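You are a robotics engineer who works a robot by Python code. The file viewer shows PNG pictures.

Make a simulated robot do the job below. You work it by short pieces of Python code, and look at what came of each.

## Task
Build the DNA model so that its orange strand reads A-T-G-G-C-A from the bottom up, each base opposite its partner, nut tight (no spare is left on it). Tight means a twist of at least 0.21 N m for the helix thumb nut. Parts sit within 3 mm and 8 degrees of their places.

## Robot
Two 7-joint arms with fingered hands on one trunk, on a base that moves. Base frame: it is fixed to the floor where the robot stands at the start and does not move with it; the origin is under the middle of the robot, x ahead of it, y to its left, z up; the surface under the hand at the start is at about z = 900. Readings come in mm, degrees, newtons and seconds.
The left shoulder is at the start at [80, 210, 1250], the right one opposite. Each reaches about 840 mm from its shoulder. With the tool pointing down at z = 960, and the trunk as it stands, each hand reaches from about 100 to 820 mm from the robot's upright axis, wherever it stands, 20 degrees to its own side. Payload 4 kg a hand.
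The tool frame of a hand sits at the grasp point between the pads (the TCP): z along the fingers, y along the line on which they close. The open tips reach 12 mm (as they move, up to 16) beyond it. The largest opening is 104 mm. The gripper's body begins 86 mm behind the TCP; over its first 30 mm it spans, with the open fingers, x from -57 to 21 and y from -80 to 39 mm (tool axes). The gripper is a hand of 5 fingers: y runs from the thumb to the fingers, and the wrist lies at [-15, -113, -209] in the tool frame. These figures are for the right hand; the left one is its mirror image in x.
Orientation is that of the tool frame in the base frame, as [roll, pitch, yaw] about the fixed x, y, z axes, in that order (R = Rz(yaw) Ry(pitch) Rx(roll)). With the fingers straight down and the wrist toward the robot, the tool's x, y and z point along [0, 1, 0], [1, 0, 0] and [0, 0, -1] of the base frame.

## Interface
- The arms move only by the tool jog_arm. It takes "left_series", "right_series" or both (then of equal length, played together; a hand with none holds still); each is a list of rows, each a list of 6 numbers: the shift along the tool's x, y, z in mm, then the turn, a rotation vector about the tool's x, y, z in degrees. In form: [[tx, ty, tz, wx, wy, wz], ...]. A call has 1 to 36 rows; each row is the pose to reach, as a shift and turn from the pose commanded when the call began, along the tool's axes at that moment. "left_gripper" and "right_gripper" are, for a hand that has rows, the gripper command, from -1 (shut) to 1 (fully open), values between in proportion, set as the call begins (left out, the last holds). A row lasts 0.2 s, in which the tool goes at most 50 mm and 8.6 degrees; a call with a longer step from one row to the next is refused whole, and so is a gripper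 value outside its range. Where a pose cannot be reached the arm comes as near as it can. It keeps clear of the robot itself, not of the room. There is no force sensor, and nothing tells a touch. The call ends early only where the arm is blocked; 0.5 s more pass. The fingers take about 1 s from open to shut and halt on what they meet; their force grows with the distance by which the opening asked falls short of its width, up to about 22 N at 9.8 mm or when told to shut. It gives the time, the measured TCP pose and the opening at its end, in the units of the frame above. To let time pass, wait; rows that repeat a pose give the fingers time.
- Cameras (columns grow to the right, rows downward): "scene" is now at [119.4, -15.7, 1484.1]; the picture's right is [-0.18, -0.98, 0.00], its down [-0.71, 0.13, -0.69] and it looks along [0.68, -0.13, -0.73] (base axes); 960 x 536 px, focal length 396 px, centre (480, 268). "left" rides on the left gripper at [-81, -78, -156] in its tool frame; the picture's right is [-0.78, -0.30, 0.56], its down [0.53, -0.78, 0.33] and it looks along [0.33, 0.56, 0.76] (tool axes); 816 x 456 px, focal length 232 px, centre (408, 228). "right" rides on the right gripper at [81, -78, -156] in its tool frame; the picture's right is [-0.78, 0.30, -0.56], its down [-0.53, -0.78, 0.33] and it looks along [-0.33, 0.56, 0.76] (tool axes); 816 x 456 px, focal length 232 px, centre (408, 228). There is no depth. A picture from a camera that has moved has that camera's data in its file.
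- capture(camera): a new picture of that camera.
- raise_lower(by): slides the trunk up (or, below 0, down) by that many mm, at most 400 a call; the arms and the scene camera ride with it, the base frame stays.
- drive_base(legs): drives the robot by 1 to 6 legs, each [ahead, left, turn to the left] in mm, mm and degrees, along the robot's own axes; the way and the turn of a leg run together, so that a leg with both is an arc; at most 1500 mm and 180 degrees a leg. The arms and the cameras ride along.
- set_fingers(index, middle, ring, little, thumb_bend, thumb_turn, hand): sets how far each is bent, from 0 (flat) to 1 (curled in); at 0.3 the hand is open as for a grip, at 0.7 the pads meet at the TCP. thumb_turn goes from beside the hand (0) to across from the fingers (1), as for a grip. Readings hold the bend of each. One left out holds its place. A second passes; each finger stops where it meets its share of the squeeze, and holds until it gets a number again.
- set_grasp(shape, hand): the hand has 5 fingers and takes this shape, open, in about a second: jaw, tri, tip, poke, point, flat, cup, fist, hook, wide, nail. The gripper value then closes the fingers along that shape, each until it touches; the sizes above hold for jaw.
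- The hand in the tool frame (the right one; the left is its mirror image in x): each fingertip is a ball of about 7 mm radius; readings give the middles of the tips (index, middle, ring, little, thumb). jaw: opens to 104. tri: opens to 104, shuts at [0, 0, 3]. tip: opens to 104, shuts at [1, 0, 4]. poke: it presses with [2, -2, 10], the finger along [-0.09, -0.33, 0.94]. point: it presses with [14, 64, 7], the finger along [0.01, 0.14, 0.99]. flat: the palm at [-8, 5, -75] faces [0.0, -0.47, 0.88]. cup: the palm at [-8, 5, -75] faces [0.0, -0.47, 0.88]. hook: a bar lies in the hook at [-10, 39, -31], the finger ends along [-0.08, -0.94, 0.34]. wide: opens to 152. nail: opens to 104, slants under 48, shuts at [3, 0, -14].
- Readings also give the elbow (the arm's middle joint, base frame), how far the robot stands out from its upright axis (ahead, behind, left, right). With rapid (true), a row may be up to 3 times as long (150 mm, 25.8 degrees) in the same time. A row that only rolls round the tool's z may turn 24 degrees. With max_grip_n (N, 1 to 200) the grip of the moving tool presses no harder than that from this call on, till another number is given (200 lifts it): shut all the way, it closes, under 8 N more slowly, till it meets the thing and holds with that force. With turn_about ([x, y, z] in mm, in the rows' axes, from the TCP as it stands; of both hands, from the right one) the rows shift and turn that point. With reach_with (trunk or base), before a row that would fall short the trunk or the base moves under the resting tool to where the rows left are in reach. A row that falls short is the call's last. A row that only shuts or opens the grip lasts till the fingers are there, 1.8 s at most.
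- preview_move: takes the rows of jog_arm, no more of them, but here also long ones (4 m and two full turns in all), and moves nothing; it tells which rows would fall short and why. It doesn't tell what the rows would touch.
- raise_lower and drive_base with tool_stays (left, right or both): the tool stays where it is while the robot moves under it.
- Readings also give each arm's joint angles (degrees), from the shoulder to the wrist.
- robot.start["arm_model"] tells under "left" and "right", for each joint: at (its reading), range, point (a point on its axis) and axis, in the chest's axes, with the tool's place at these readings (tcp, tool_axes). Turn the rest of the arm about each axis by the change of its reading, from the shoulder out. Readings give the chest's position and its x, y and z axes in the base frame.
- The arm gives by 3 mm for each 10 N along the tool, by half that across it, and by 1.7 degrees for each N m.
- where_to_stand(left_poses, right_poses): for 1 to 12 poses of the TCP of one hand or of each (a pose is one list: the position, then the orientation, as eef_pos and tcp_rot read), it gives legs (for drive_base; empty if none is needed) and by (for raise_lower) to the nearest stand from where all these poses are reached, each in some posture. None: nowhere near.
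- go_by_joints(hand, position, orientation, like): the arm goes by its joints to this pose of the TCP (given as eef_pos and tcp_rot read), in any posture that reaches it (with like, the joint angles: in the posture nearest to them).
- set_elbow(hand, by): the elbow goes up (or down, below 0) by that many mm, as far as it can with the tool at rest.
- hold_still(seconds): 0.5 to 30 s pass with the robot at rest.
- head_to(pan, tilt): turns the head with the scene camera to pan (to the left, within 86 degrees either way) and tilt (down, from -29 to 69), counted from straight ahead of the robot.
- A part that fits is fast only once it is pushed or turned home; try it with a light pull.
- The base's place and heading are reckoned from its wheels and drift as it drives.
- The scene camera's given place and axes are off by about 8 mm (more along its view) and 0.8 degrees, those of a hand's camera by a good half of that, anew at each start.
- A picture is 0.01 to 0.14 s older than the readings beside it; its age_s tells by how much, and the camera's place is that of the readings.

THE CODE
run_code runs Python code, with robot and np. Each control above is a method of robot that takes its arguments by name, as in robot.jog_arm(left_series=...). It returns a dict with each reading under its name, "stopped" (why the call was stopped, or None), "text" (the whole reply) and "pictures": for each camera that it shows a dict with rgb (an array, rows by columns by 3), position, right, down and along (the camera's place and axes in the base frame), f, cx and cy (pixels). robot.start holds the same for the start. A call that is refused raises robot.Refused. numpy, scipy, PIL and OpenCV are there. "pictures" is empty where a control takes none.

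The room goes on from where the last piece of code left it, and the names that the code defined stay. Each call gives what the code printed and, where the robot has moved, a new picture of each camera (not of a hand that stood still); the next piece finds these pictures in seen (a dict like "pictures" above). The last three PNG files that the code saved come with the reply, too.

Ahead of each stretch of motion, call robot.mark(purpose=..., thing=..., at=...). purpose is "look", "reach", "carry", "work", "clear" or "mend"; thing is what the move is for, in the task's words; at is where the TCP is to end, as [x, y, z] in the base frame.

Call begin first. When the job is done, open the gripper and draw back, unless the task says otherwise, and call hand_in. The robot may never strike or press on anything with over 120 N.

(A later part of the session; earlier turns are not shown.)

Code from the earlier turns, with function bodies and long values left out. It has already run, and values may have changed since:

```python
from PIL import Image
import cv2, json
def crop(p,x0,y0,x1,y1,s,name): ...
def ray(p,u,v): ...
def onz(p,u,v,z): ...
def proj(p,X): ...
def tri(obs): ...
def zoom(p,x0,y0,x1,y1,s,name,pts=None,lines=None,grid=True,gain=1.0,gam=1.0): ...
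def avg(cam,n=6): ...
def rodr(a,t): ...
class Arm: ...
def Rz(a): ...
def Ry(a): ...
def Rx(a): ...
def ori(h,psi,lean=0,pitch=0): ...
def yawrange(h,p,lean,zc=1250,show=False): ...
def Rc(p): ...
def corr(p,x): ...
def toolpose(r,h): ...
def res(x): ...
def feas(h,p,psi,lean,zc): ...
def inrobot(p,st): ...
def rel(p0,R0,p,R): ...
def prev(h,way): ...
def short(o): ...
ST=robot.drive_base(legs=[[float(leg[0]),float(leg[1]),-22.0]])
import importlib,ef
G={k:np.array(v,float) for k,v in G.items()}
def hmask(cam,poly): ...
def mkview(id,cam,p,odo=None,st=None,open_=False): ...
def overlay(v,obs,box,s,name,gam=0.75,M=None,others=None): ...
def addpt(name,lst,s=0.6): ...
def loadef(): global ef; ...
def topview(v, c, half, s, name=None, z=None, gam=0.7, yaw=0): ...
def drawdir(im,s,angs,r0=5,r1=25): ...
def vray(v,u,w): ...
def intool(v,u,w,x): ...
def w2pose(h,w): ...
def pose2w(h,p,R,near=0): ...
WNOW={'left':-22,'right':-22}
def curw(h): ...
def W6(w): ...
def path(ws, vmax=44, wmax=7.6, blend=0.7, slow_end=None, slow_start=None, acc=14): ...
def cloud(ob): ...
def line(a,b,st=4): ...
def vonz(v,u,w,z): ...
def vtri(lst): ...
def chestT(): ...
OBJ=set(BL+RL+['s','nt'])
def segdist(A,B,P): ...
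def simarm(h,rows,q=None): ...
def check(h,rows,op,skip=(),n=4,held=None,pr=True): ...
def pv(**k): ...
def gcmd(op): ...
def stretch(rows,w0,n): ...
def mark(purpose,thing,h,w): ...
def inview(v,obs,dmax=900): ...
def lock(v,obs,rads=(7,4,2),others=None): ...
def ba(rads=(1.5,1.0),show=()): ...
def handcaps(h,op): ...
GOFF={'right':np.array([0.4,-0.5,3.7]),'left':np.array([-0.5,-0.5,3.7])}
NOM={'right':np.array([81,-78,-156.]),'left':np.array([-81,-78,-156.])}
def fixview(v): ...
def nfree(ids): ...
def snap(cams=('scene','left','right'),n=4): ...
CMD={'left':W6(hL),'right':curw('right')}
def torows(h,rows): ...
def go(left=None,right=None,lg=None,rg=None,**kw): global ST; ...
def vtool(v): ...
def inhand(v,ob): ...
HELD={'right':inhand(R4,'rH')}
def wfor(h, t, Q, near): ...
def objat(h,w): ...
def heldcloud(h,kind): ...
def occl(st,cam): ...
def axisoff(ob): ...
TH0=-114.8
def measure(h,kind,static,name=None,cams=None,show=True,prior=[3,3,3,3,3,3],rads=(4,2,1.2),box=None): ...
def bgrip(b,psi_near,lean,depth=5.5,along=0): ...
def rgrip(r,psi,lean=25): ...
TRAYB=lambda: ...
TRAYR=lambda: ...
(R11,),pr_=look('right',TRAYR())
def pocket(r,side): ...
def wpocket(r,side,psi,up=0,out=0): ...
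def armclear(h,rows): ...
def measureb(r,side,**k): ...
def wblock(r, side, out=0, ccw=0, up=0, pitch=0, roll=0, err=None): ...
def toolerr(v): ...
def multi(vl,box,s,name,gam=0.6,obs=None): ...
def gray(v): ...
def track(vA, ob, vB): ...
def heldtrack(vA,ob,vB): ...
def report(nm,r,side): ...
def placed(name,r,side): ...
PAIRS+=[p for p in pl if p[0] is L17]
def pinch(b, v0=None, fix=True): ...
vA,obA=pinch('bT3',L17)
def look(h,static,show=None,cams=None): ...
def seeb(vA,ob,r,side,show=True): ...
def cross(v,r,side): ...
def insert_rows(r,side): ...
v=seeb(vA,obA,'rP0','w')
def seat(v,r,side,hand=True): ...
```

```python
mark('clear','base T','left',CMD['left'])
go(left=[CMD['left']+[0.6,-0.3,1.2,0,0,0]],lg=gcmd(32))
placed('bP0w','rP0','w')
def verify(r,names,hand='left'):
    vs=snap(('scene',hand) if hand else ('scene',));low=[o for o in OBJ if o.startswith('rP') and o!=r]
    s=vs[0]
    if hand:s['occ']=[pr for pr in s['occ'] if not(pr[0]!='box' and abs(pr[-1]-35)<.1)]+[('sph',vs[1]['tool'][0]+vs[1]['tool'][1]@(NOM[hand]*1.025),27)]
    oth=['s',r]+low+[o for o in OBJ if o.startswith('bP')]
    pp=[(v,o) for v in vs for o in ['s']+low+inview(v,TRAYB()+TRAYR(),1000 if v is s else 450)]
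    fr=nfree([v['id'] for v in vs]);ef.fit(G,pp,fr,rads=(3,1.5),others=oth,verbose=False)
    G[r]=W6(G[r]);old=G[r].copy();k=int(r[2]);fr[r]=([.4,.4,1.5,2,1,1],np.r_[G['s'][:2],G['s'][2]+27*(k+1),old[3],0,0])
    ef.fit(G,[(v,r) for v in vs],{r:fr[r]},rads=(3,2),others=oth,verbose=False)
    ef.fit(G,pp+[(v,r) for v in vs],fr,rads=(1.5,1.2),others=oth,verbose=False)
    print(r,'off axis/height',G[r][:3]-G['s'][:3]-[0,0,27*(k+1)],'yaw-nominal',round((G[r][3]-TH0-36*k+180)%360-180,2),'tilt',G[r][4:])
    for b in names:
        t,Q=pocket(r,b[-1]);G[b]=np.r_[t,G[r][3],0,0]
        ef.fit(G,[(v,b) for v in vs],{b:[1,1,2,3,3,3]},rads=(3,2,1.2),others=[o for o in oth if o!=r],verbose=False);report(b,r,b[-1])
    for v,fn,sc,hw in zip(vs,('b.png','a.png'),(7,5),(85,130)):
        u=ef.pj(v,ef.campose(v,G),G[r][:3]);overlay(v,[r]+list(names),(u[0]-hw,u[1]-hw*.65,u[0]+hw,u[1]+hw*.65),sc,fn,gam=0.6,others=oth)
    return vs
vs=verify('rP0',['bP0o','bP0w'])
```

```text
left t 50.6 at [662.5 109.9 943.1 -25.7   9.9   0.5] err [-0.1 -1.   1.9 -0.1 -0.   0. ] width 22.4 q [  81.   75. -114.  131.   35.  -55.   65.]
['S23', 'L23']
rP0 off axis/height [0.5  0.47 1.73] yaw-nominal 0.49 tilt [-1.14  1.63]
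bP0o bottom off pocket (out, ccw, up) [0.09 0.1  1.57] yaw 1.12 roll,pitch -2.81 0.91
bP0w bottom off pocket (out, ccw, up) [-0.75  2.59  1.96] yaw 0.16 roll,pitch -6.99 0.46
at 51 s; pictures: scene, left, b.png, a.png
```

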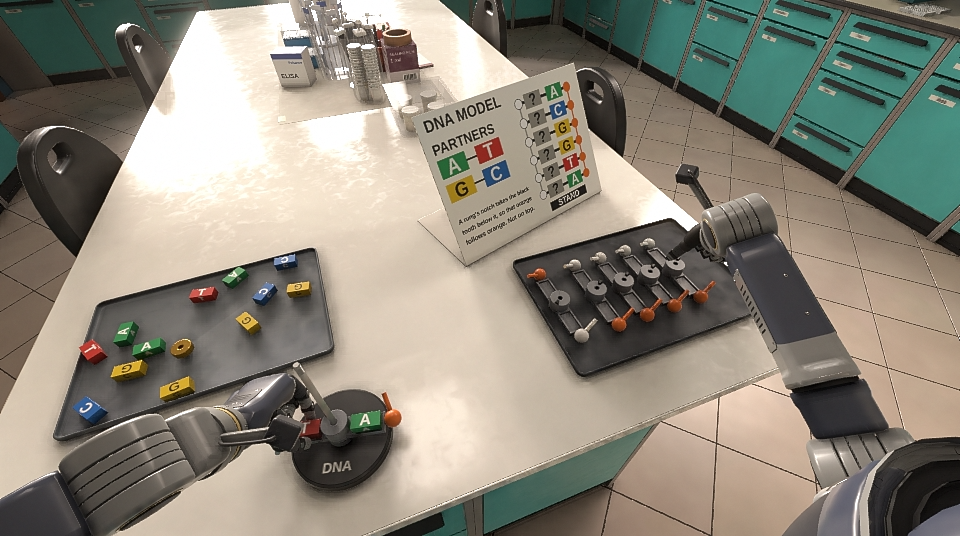

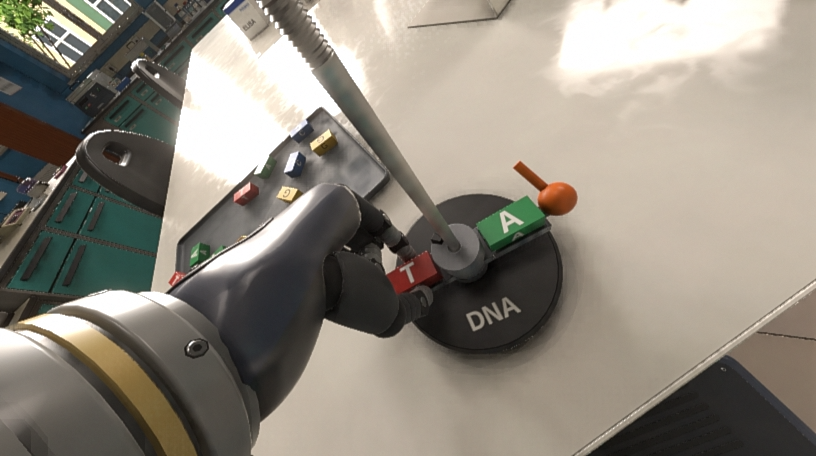

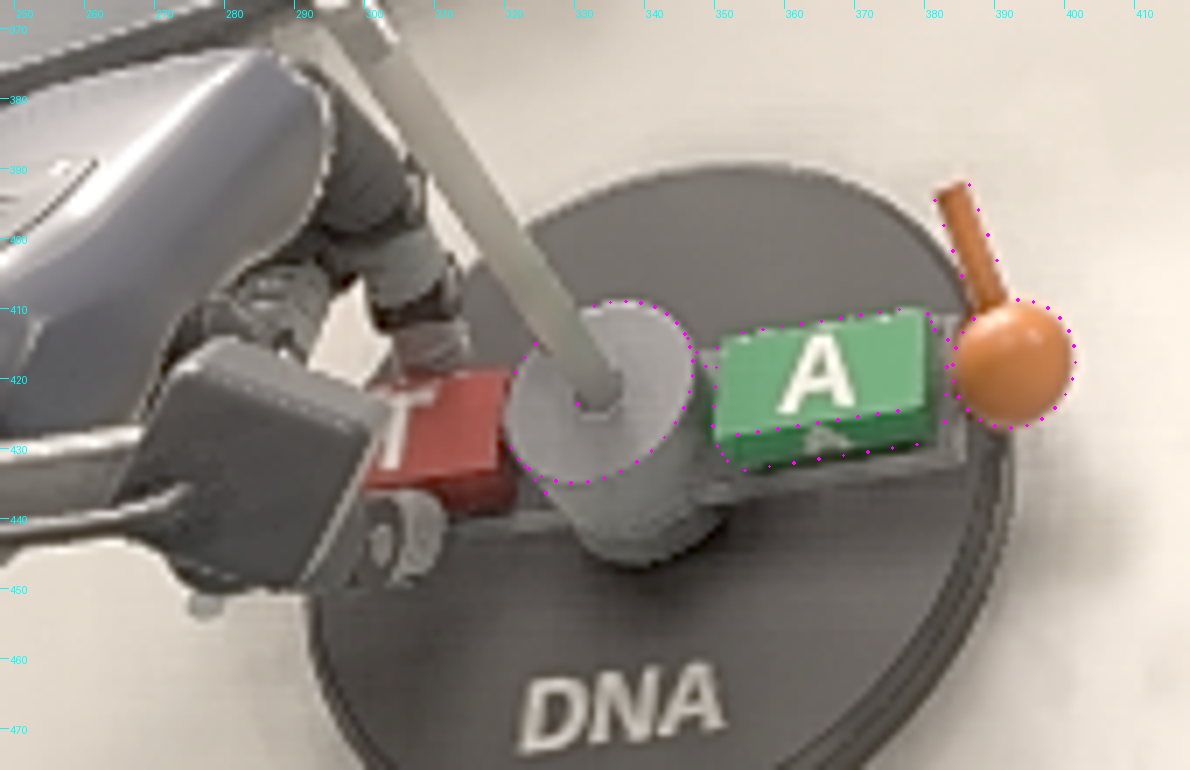

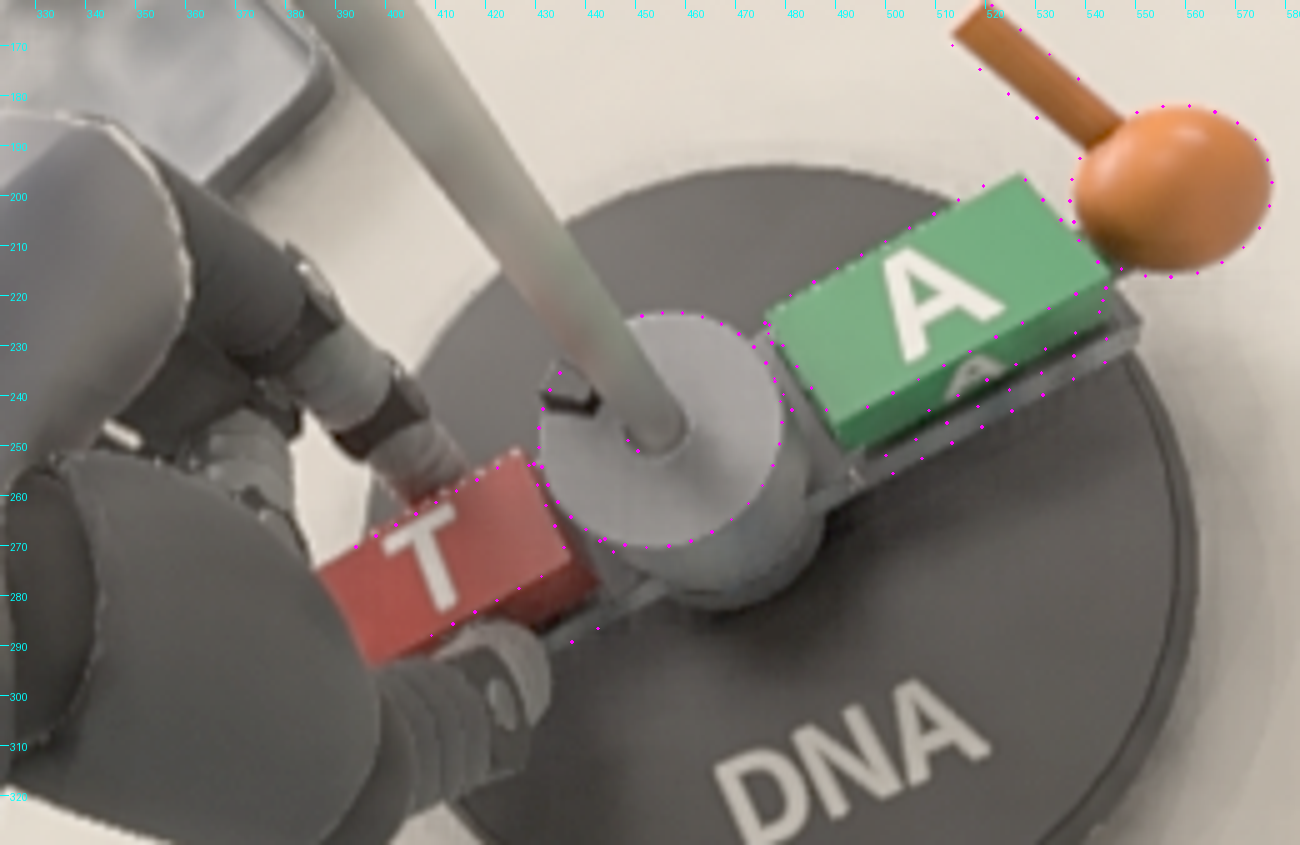

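```python
print(ST['left_fingertips'],ST['left_bend'])
go(left=[CMD['left']],lg=gcmd(32))
print(ST['left_fingertips'],ST['left_bend'])
vs=verify('rP0',['bP0o','bP0w'])
```

```text
[[-0.9, 15.4, 2.4], [8.1, -2.2, -59.6], [25.2, -5.6, -65.6], [37.7, -5.2, -69.9], [-0.5, -19.3, 1.6]] [0.63, 1.0, 1.0, 1.0, 0.62, 1.0]
left t 51.4 at [662.4 110.1 942.7 -25.7   9.9   0.5] err [-0.2 -0.8  1.5 -0.1 -0.   0. ] width 31.4 q [  81.   75. -114.  131.   35.  -55.   65.]
[[-2.0, 23.4, 3.5], [8.5, -4.6, -48.2], [25.2, -7.2, -56.8], [36.7, -8.1, -62.3], [-0.3, -23.9, 2.9]] [0.57, 0.93, 0.96, 0.97, 0.57, 1.0]
['S24', 'L24']
rP0 off axis/height [ 0.26 -0.49  0.39] yaw-nominal -0.33 tilt [0.53 0.96]
bP0o bottom off pocket (out, ccw, up) [-0.5  -0.09  2.1 ] yaw 1.49 roll,pitch -2.74 3.31
bP0w bottom off pocket (out, ccw, up) [-0.27  0.31  1.73] yaw 0.81 roll,pitch -0.93 -0.28
at 51 s; pictures: scene, left, b.png, a.png
```

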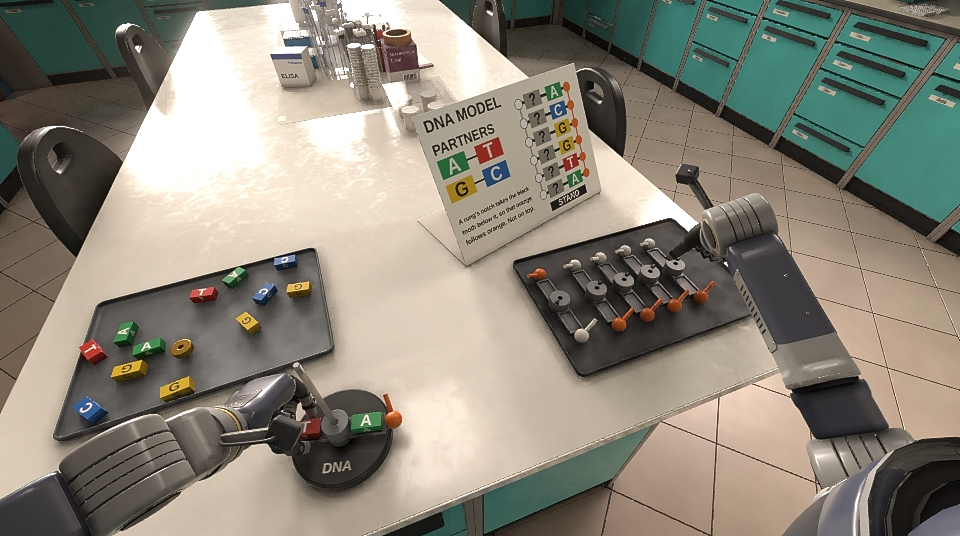

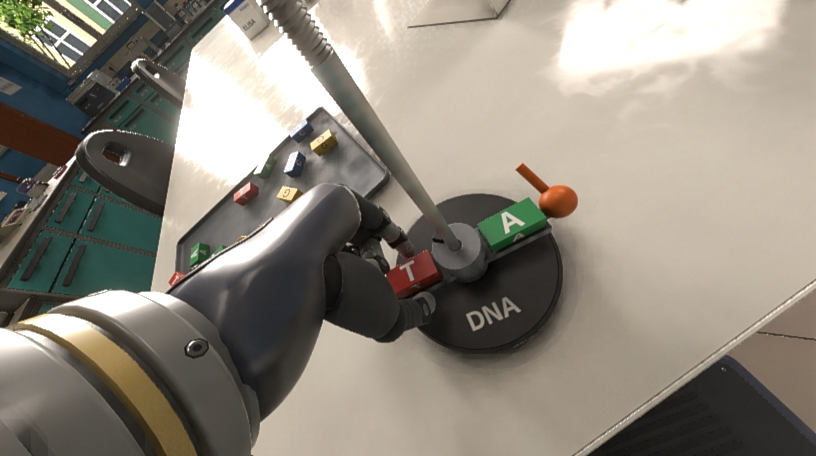

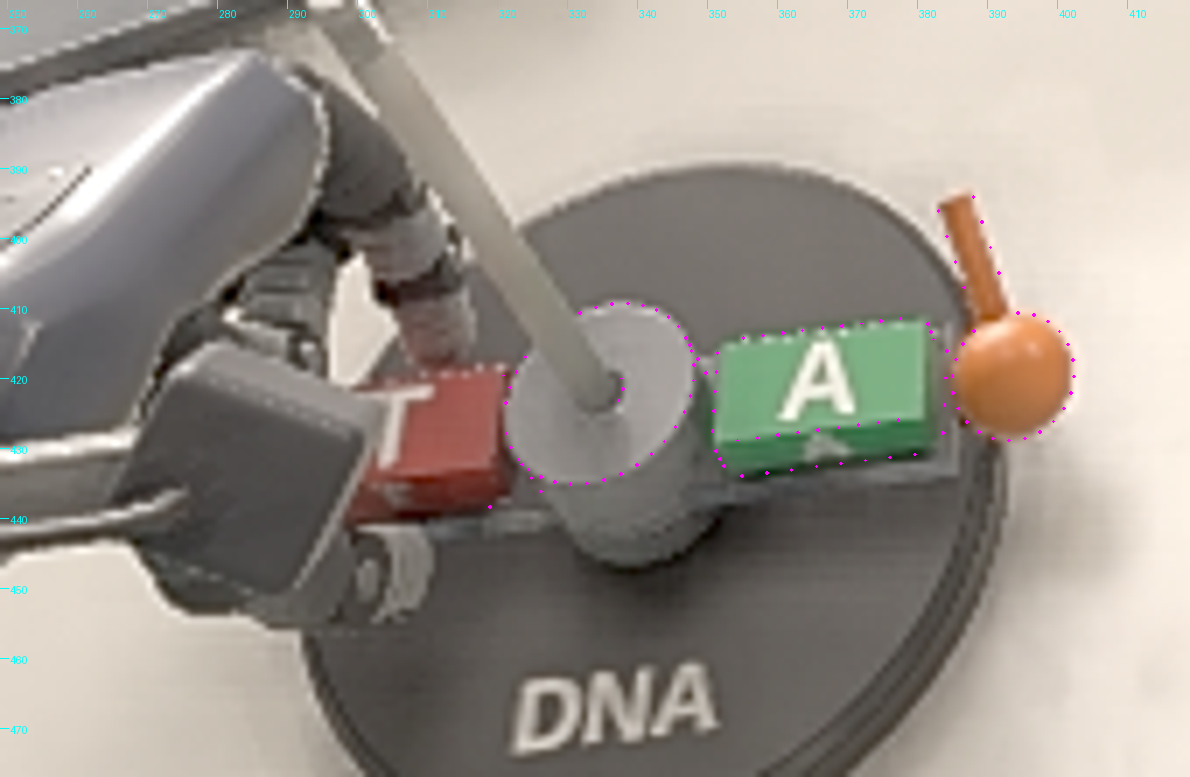

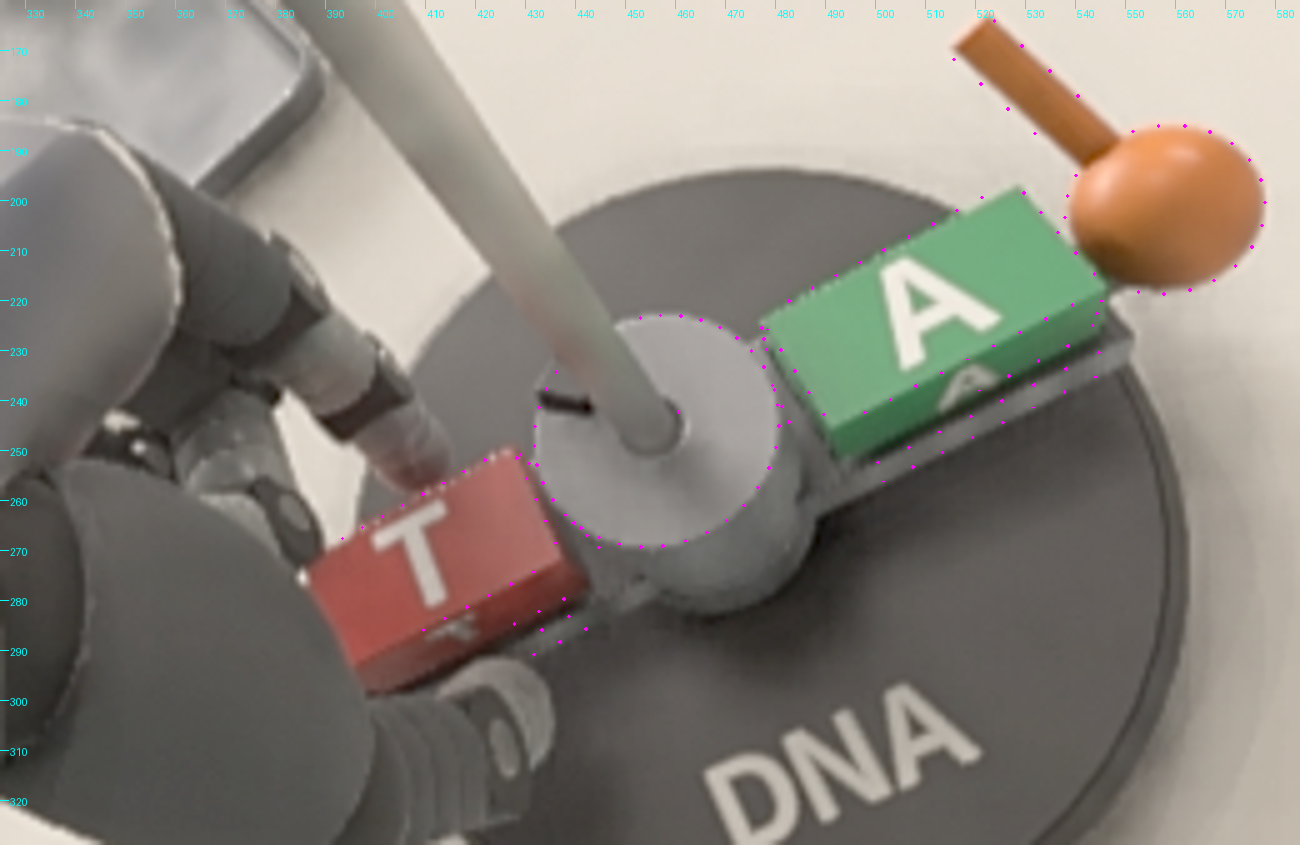

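```python
def planeview(v,o,ex,ey,w,h,s,gam=0.6):
    X,Y=np.meshgrid((np.arange(int(w*s))+.5)/s-w/2,h/2-(np.arange(int(h*s))+.5)/s);P=np.array(o)+X[...,None]*ex+Y[...,None]*ey
    U=ef.pj(v,ef.campose(v,G),P)-.5;im=cv2.remap(v['img'],U[...,0].astype(np.float32),U[...,1].astype(np.float32),cv2.INTER_CUBIC)
    return (((im/255.)**gam)*255).astype(np.uint8)
def sides(vl,r,name='c.png',s=9):
    t,Q=ef.pose6(G[r]);ims=[]
    for v in vl:
        c=Q.T@(ef.campose(v,G)[0]-t);sg=np.sign(c[1])
        im=planeview(v,t+Q@[0,10*sg,-10],-Q[:,0]*sg,Q[:,2],150,44,s)
        for z in(-6,-18):
            y=int((22-(z+10))*s)
            for x in range(0,im.shape[1],24):im[y,x:x+8]=(255,0,255)
        for x in(-61,-21,21,61):im[::8,int((75+x)*s)]=(0,255,255)
        ims.append(im)
    Image.fromarray(np.vstack(ims)).save(name)
sides(vs,'rP0')
```

```text
at 51 s; pictures: c.png
```

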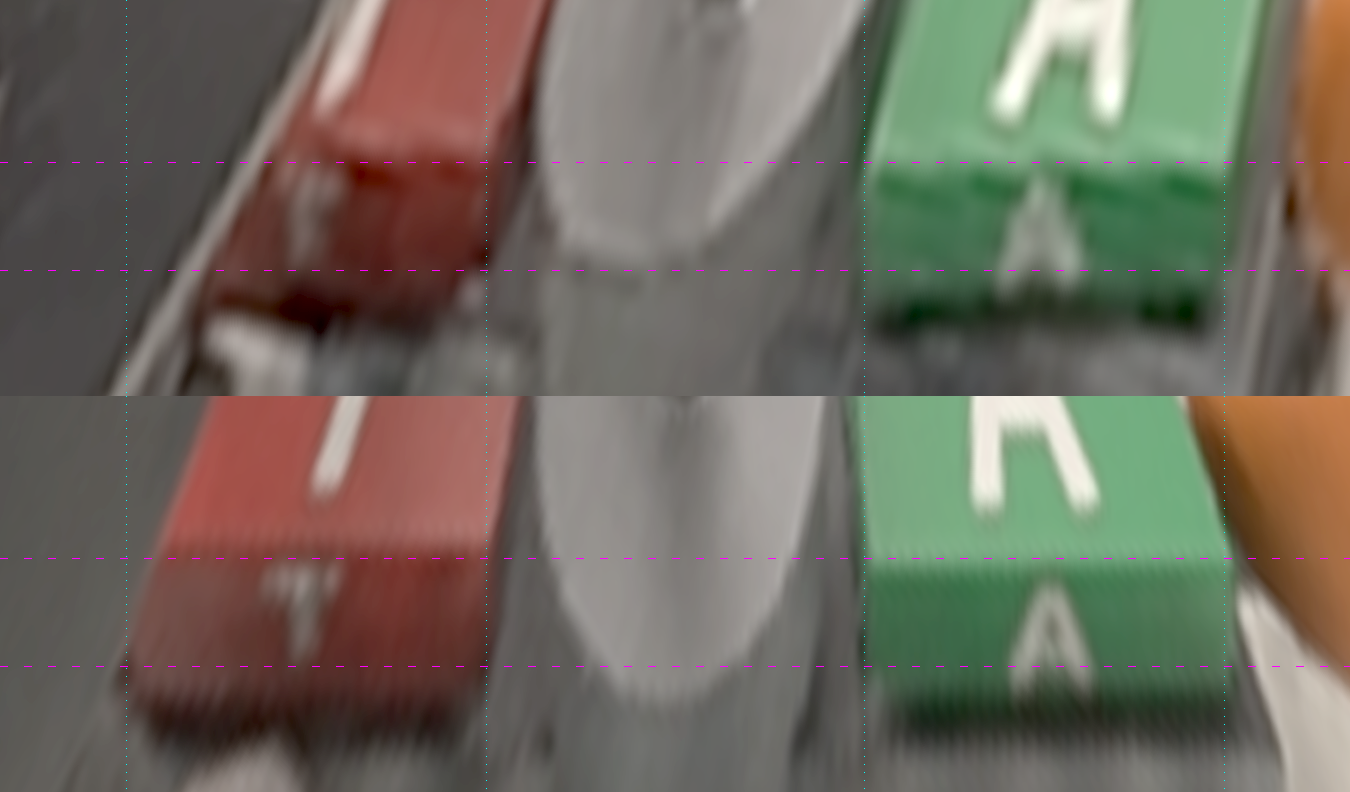

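```python
def settle(r):
    k=int(r[2]);G[r]=np.r_[(G[r][:2]+G['s'][:2])/2,G['s'][2]+27*(k+1),G[r][3],0,0]
    for sd in 'ow':
        if 'bP%d%s'%(k,sd) in OBJ:placed('bP%d%s'%(k,sd),r,sd)
settle('rP0');G['rP0'][3]=-114.9
SD,M=ba(rads=(1.3,),show=['s','bT1','r4']);settle('rP0');top=G['s'][:3]+[0,0,G['stand'][4]]
for al in(-6,-3,0,3):
    gL=bgrip('bT1',-69,-24,4.8,al);print(al,gL);check('left',[gL],30)
```

```text
edges 10464 median px 0.119
cal_scene [-2.35 -1.04 -6.33  0.28 -0.78  0.06] [0.56 0.85 0.84 0.04 0.05 0.05]
cal_left [-2.59 -1.67  4.   -0.23  0.21  0.38] [0.78 0.57 0.7  0.06 0.06 0.06]
cal_right [ 6.11 -0.04 -3.64  0.17  0.27 -0.59] [0.47 0.61 0.91 0.05 0.05 0.05]
odo0 [ 1.73 -1.77  0.28] [0.46 0.58 0.04]
blk [39.95 20.07 16.53] [0.05 0.03 0.05]
hub [17.88 27.    4.43] [0.02 0.   0.02]
ball [ 11.95  77.12 -15.  ] [0.01 0.06 0.05]
pock [ 18.88  63.    12.05 -18.03] [2.   0.09 0.03 0.05]
stub [25.84 74.    4.12  3.61] [2.39 0.43 1.76 0.02]
stand [ 17.85  69.   -13.57   3.94 177.24] [0.04 0.24 0.32 0.03 0.26]
nut [15.55 10.96  3.86] [0.05 0.15 0.09]
arm [ 10.61  13.45  20.49  61.49  64.5  -26.66] [0.02 0.02 0.05 0.06 0.   0.15]
s [644.44  74.88 928.96 -20.  ] [0.36 0.31 1.   0.  ]
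bT1 [1004.66  386.63  921.39   20.41] [0.61 0.43 0.99 0.38]
r4 [ 608.15 -587.    930.9   168.16] [0.41 0.4  1.07 0.05]
L0 [-0.41  0.15 -0.06  0.02 -0.04 -0.  ] 0.18 | L1 [ 0.82 -0.95 -0.27 -0.05  0.01  0.03] 0.15 | L11 [ 0.6   0.44  0.   -0.03  0.01  0.02] 0.12 | L17 [-0.15  1.01 -0.04 -0.03 -0.04  0.02] 0.12 | L2 [-0.29 -0.44  0.21 -0.05  0.11 -0.02] 0.12 | R0 [ 0.15 -0.28 -1.19 -0.1  -0.02 -0.07] 0.13 | R1 [ 0.06  0.13  0.65 -0.05  0.01  0.08] 0.11 | R12 [-1.46 -0.75 -0.01  0.02 -0.07 -0.11] 0.1 | R2 [ 0.98  0.29 -0.42  0.07 -0.08  0.01] 0.09 | R3 [-0.12 -0.09  0.28 -0.01 -0.08  0.04] 0.1 | R4 [ 0.33  0.53  0.    0.05 -0.13 -0.02] 0.1 | R5 [-0.48 -0.16  0.79 -0.24 -0.04  0.12] 0.16 | S0 [ 0.36  0.19 -0.15 -0.03 -0.04 -0.03] 0.12 | S1 [ 0.56  0.01  0.02 -0.    0.03  0.02] 0.11 | S2 [-0.4  -0.    0.21  0.01 -0.    0.02] 0.1 | S5 [-0.57 -0.01 -0.04  0.04 -0.01 -0.01] 0.15 | -6 [999.03 384.54 916.59 -69.59 -24.     0.  ]
left 1 rows; near: [('bA1', (-7.3, 'idx', 0)), ('trayL', (-0.5, 'ttip', 0)), ('bT1', (4.6, 'ttip', 0)), ('table', (4.9, 'itip', 0))] ; ik err 0.0 0.0 q [  57.   91. -144.   36.    9.   45.   59.]
-3 [1001.84  385.58  916.59  -69.59  -24.      0.  ]
left 1 rows; near: [('bA1', (-6.5, 'idx', 0)), ('trayL', (-0.3, 'ttip', 0)), ('bT1', (4.6, 'ttip', 0)), ('table', (4.9, 'itip', 0))] ; ik err 0.0 0.0 q [  57.   90. -144.   35.    8.   46.   59.]
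0 [1004.66  386.63  916.59  -69.59  -24.      0.  ]
left 1 rows; near: [('bA1', (-4.9, 'idx', 0)), ('trayL', (0.1, 'ttip', 0)), ('bT1', (4.6, 'ttip', 0)), ('table', (4.9, 'itip', 0))] ; ik err 0.0 0.0 q [  57.   90. -143.   33.    7.   47.   60.]
3 [1007.47  387.67  916.59  -69.59  -24.      0.  ]
left 1 rows; near: [('bA1', (-3.5, 'idx', 0)), ('trayL', (0.8, 'ttip', 0)), ('bT1', (4.6, 'ttip', 0)), ('table', (4.9, 'itip', 0))] ; ik err 0.0 0.0 q [  56.   89. -143.   32.    7.   48.   60.]
at 51 s; pictures: none, as the robot has not moved
```

```python
def reachable(g):
    c=CMD['left'];rows=path([c,c+[10,20,80,0,0,0],g+[0,0,50,0,0,0],g],vmax=44)
    o=robot.preview_move(left_series=torows('left',rows[np.unique(np.linspace(0,len(rows)-1,min(36,len(rows))).round().astype(int))]));t=[str(o[x])[:90] for x in o if 'fall short' in x]
    return t or 'ok'
for b,ps,ln in[('bT2',-21,-24),('bA1',74,10),('bA1',74,20),('bA4',32,15),('bA4',32,25),('bG1',-14,10),('bG1',-14,-24),('bG4',-70,10),('bG4',-70,-24),('bG3',-21,10),('bG3',-21,-24),('bC1',-60,10),('bC1',-60,-24),('bC2',40,10),('bC2',40,-24),('bC3',-15,10),('bC3',-15,-24)]:
    g=bgrip(b,ps,ln,4.8);o=check('left',[g],30,pr=False,n=4);print(b,g[3].round(),ln,[(k,v[0],v[1]) for k,v in o if k not in(b,'table')][:2],reachable(g))
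```

```text
bT2 -21.0 -24 [('bA4', 15.6, 'idx'), ('trayL', 15.8, 'idx')] ok
bA1 74.0 10 [('bT1', 4.3, 'idx'), ('trayL', 23.2, 'idx')] ok
bA1 74.0 20 [('bT1', 3.4, 'idx'), ('bA2', 22.2, 'thumb')] ok
bA4 32.0 15 [('trayL', 4.3, 'itip'), ('bT2', 15.1, 'ring')] ok
bA4 32.0 25 [('trayL', 4.4, 'itip'), ('bT2', 7.9, 'ring')] ok
bG1 -14.0 10 [('bA2', -6.0, 'itip'), ('bC1', 23.1, 'thumb')] ok
bG1 -14.0 -24 [('bA2', -6.8, 'idx'), ('bA1', 28.1, 'idx')] ok
bG4 -70.0 10 [('bC2', 13.5, 'mid'), ('bG3', 38.1, 'idx')] ok
bG4 -70.0 -24 [('bC2', 18.7, 'idx'), ('bG3', 38.6, 'idx')] ok
bG3 -21.0 10 [('bC2', 19.7, 'ring'), ('trayL', 25.7, 'idx')] ok
bG3 -21.0 -24 [('trayL', 21.2, 'idx'), ('bC3', 36.2, 'idx')] ok
bC1 -61.0 10 [('trayL', 12.0, 'ttip'), ('bG1', 14.4, 'idx')] ok
bC1 -61.0 -24 [('trayL', 12.6, 'ttip'), ('bG1', 17.4, 'idx')] ok
bC2 40.0 10 [('bG3', 10.3, 'thumb'), ('bG4', 23.8, 'ring')] ok
bC2 40.0 -24 [('bG3', 4.8, 'thumb'), ('bA4', 31.2, 'idx')] ['row 13, 14, 15 (row 13: joint 4 at its end (1 is at the shoulder); short by 4.0 mm and 1.0']
bC3 -15.0 10 [('trayL', -0.8, 'itip'), ('bC2', 25.9, 'thumb')] ok
bC3 -15.0 -24 [('trayL', -1.1, 'itip'), ('bC2', 30.8, 'thumb')] ok
at 51 s; pictures: scene
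```

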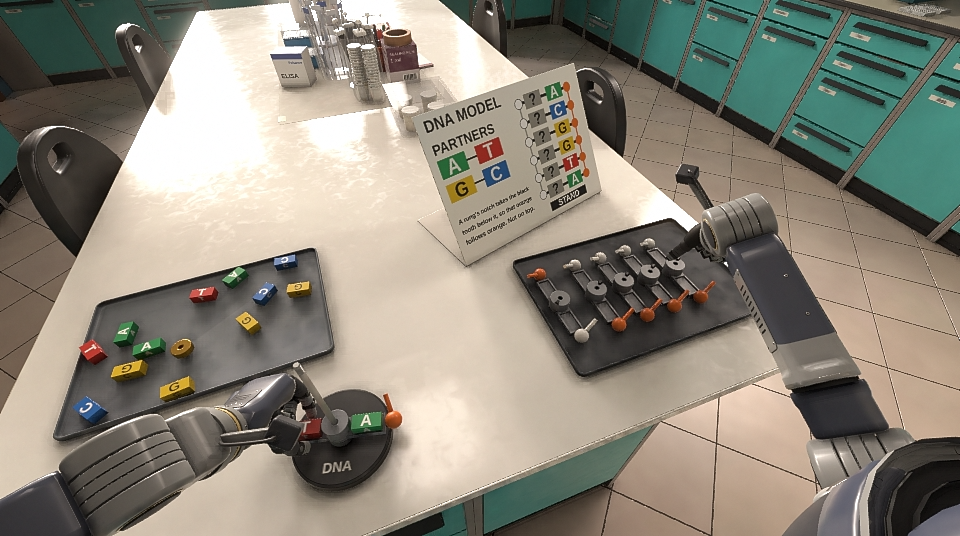

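```python
def backv(h):return np.r_[-ori(h,*CMD[h][3:])[:,2],0,0,0]
c=CMD['left'].copy();gL=bgrip('bT2',-21,-24,4.8);gt=gL-[-1,0,0.7,0,0,0]
ws=[c,c+backv('left')*25+[5,12,35,0,0,0],[860,190,1030,-23,-10,0],gt+[-8,0,45,0,0,0],gt]
rowsL=path(ws,slow_start=(10,9),slow_end=(15,7));check('left',rowsL,31);armclear('left',rowsL)
eR=toolerr(R11);print(eR)
gR=rgrip('r4',-92);gRt=gR-np.r_[eR[:2],0.6,0,0,0]
rowsR=path([CMD['right'],gRt+[0,0,20,0,0,0],gRt],vmax=10,slow_end=(15,6));check('right',[gR],45)
rowsR=np.vstack([[CMD['right']]*(len(rowsL)-len(rowsR)),rowsR])
if pv(left=rowsL,right=rowsR):
    mark('reach','base T and second rung','left',gL);go(left=rowsL,right=rowsR)
    (vL0,),pl=look('left',TRAYB());(vR0,),pr_=look('right',TRAYR());PAIRS+=pl+pr_
    print('left off',pose2w('left',*vtool(vL0),WNOW['left'])-gL,'right off',pose2w('right',*vtool(vR0),WNOW['right'])-gR)
    vs=verify('rP0',['bP0o','bP0w'],hand=None);sides(vs,'rP0');settle('rP0')
```

```text
left 16 rows; near: [('bP0w', (3.6, 'ttip', 0)), ('table', (4.1, 'itip', 15)), ('bT2', (4.2, 'ttip', 15)), ('rP0', (7.2, 'ttip', 0))] ; ik err 0.1 0.0 q [  39.   82. -109.   48.   58.  -42.   24.]
hand/forearm to rod: 32/92 35/98 44/111 55/121 48/125 53/133 69/144 90/154 117/166 148/180 184/193 214/198 228/195 231/192 232/191 233/189 | elbow [ 619.  443. 1283.] [ 678.  348. 1216.]
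[-0.45 -0.08 -0.2   0.12  0.11 -0.09]
right 1 rows; near: [('r3', (1.4, 'thumb', 0)), ('r4', (4.3, 'ttip', 0)), ('table', (10.9, 'ttip', 0)), ('r2', (55.2, 'thumb', 0))] ; ik err 0.0 0.0 q [ 64.  47. -62.  78.  13. -67.  79.]
preview: ok
left t 55.1 at [1042.5  211.8  915.2  -21.4  -23.8    0.4] err [-0.6 -0.7 -0.6 -0.1  0.2  0.4] width 31.1 q [  40.   82. -107.   49.   57.  -42.   24.]
right t 55.1 at [ 606.9 -587.1  921.   -91.9   25.    -0.3] err [-1.7 -0.2 -0.8  0.1  0.  -0.3] width 44.4 q [ 65.  46. -62.  79.  13. -67.  78.]
['L25']
L25 [ 0.12  0.96  0.27  0.03 -0.05  0.06] tool-cmd [-0.08 -0.27 -0.91  0.03  0.16  0.28]
['R26']
R26 [ 1.23  0.18  0.73  0.02 -0.06  0.02] tool-cmd [-0.09  0.69  0.02  0.13  0.02 -0.06]
left off [ 0.92 -0.27 -1.61  0.03  0.16  0.28] right off [ 0.36  0.77 -0.58  0.13  0.02 -0.06]
['S27']
rP0 off axis/height [ 0.52 -0.39 -0.28] yaw-nominal -0.41 tilt [0.15 0.73]
bP0o bottom off pocket (out, ccw, up) [-0.09  1.14 -0.17] yaw 0.32 roll,pitch -3.34 0.46
bP0w bottom off pocket (out, ccw, up) [ 0.65  2.21 -0.28] yaw 0.92 roll,pitch -8.01 -0.9
at 55 s; pictures: scene, right, left, b.png, c.png
```

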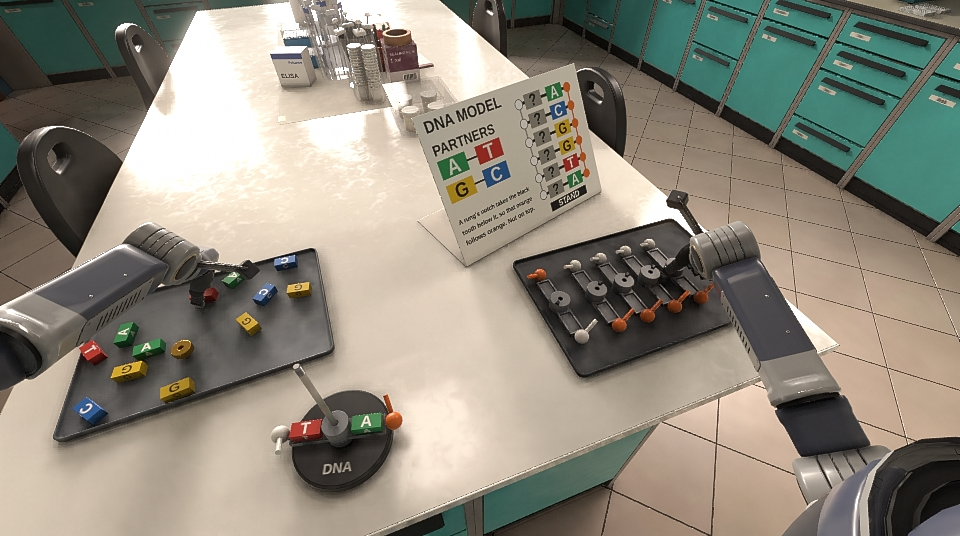

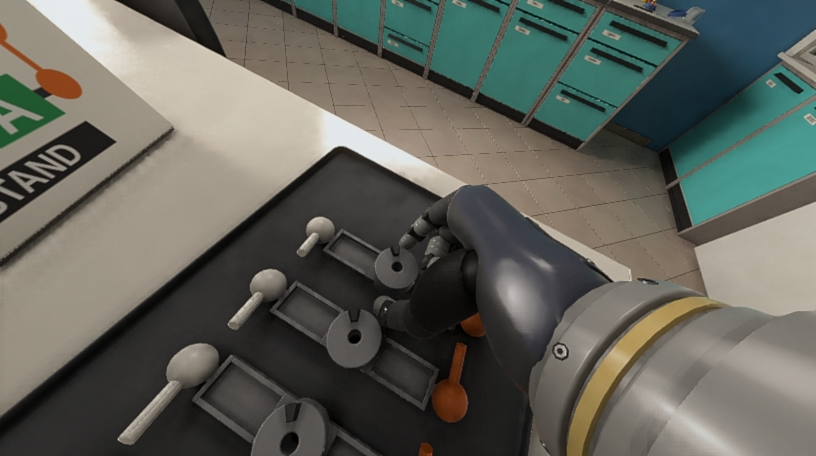

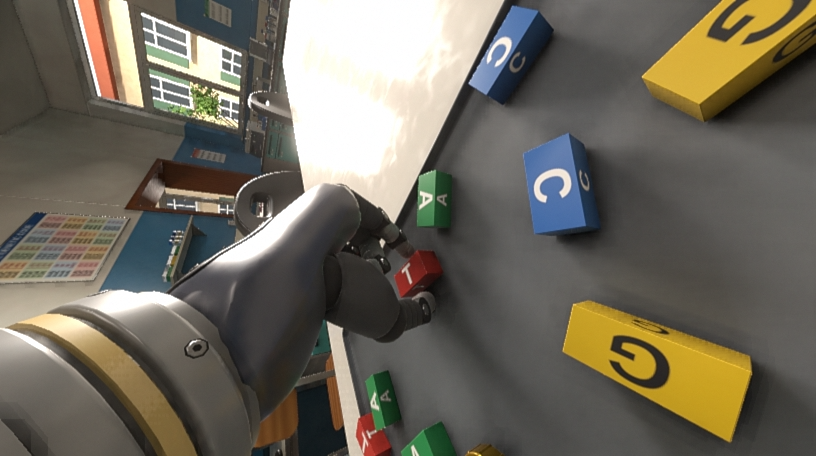

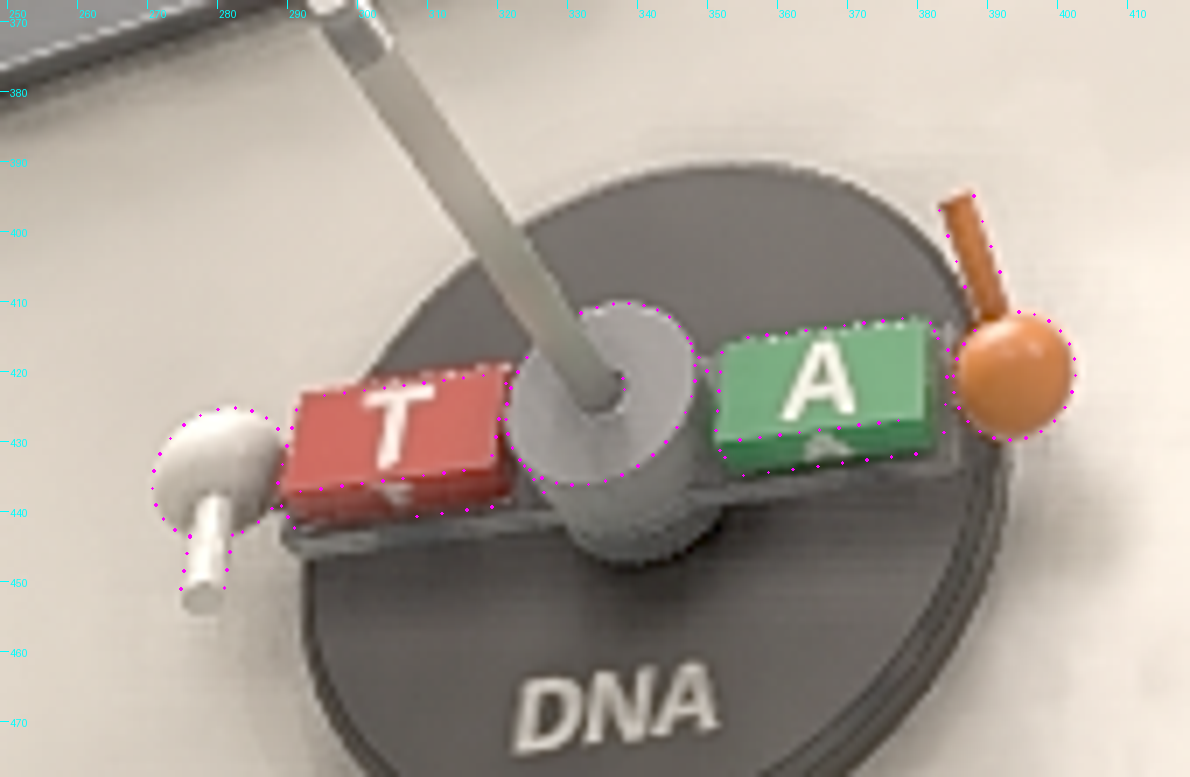

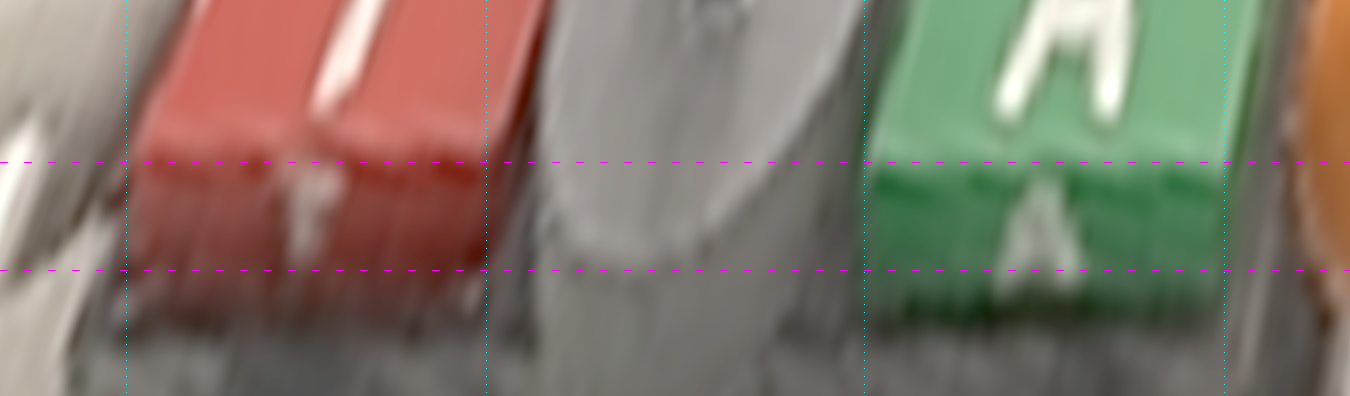

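```python
go(left=[CMD['left']+[-0.5,0.2,1.9,0,0,0]])
go(left=[CMD['left']],right=[CMD['right']],lg=-1,rg=-1,max_grip_n=10)
def gotblock(b):
    OBJ.discard(b);(v,),pl=look('left',TRAYB())
    nm='bH'+v['id'];G[nm]=np.r_[G[b],0,0];pri=([2,2,.3,2,.7,.7],np.r_[G[b]+[0,0,.2,0],0,0])
    SD,M,rr=ef.fit(G,[(v,nm)],{nm:pri},rads=(4,2,1.2));print(nm,G[nm],'moved',G[nm][:4]-G[b],'sd',SD[nm])
    HELD['left']=inhand(v,nm);p,R=vtool(v);print('grip point in block frame',ef.pose6(G[nm])[1].T@(p+R@GOFF['left']-G[nm][:3]),ST['left_fingertips'][0],ST['left_fingertips'][4])
    multi([v,v],(370,225,465,315),6,'a.png',obs=[[],[nm]],gam=0.7)
    return v,nm
def gotrung(r):
    OBJ.discard(r);(v,),pl=look('right',TRAYR())
    nm='rH'+v['id'];G[nm]=np.r_[G[r][:4],0,0]
    SD,M,rr=ef.fit(G,[(v,nm)],{nm:[3,3,2,3,2,2]},rads=(5,3,1.5,1.2));print(nm,G[nm],'moved',G[nm][:4]-G[r][:4])
    HELD['right']=inhand(v,nm);p,R=vtool(v);print('grip point in rung frame',ef.pose6(G[nm])[1].T@(p+R@GOFF['right']-G[nm][:3]),ST['right_fingertips'][0],ST['right_fingertips'][4])
    overlay(v,[nm],(290,190,490,360),5,'b.png',gam=0.6)
    return v,nm
vA,obA=gotblock('bT2');vR,obR=gotrung('r4')
def plan_rung(k,near,up=7,mid=None):
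    wT=wfor('right',top+[0,0,27+up],Rz(TH0+36*k),near);c=CMD['right']
    ws=[c,c+[0,0,70,0,0,0],[615,(c[1]+wT[1])/2-60,1095,c[3]*.5+wT[3]*.5,c[4],0],wT+[0,-100,25,(c[3]-wT[3])*.08,0,0],wT]
    rows=path(ws,slow_start=(15,10),slow_end=(25,10));check('right',rows,32,held=heldcloud('right','r'),n=6);print(wT)
    dn=path([wT,wfor('right',G['s'][:3]+[0,0,27*(k+1)],Rz(TH0+36*k),near)]);check('right',dn,32);ok=pv(right=np.vstack([rows,dn]))
    return rows,wT,ok
rows,wT,ok=plan_rung(1,20)
```

```text
left t 55.5 at [1042.1  213.1  915.8  -21.5  -23.8    0.3] err [-0.5  0.4 -1.9 -0.1  0.2  0.3] width 31.1 q [  40.   82. -107.   50.   57.  -43.   24.]
left t 57.0 at [1042.   213.2  915.7  -21.4  -23.8    0.4] err [-0.6  0.5 -2.  -0.1  0.2  0.4] width 15.9 q [  40.   82. -107.   50.   57.  -43.   24.]
right t 57.0 at [ 607.1 -587.2  921.5  -91.9   25.    -0.3] err [-1.5 -0.3 -0.3  0.1  0.  -0.3] width 29.4 q [ 65.  46. -62.  79.  13. -67.  78.]
['L28']
L28 [ 0.25 -0.2   0.12 -0.02 -0.04 -0.04] tool-cmd [-0.35  0.08 -1.38  0.02  0.12  0.23]
edges 30 median px 0.097
bHL28 [1039.42  213.18  921.39   69.06    0.49    0.07] moved [-2.69  0.7   0.07  0.4 ] sd [0.31 0.25 0.29 0.67 0.55 0.54]
grip point in block frame [ 0.58 -2.82 -5.04] [-1.2, 12.5, 4.3] [0.0, -18.0, 2.5]
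['R29']
R29 [ 1.22  0.28  0.47  0.06 -0.11  0.03] tool-cmd [ 0.15  0.65  0.26  0.14  0.1  -0.02]
edges 106 median px 0.085
rHR29 [ 608.22 -585.49  930.89  170.2    -0.74    0.06] moved [ 0.06  1.51 -0.    2.04]
grip point in rung frame [-0.65  0.57 -8.84] [-0.6, 19.7, 3.4] [-0.5, -23.5, 2.6]
right 23 rows; near: [('r3', (7.5, 'thumb', 0)), ('held-s', (10.3, '', 21)), ('held-r3', (14.9, '', 1)), ('table', (18.0, 'ttip', 0)), ('s', (24.0, 'ttip', 22)), ('held-trayR', (45.4, '', 0))] ; ik err 0.1 0.0 q [  6.  75. -61. 101.  67. -79.  53.]
[ 644.87   75.62 1131.36   19.13   25.14    0.72]
right 7 rows; near: [('rP0', (8.4, 'itip', 6)), ('s', (9.8, 'mid', 6)), ('bP0w', (17.6, 'itip', 6)), ('bP0o', (18.4, 'ttip', 6))] ; ik err 0.1 0.0 q [ 12.  50. -74. 100.  48. -66.  43.]
preview: ok
at 57 s; pictures: scene, right, left, a.png, b.png
```

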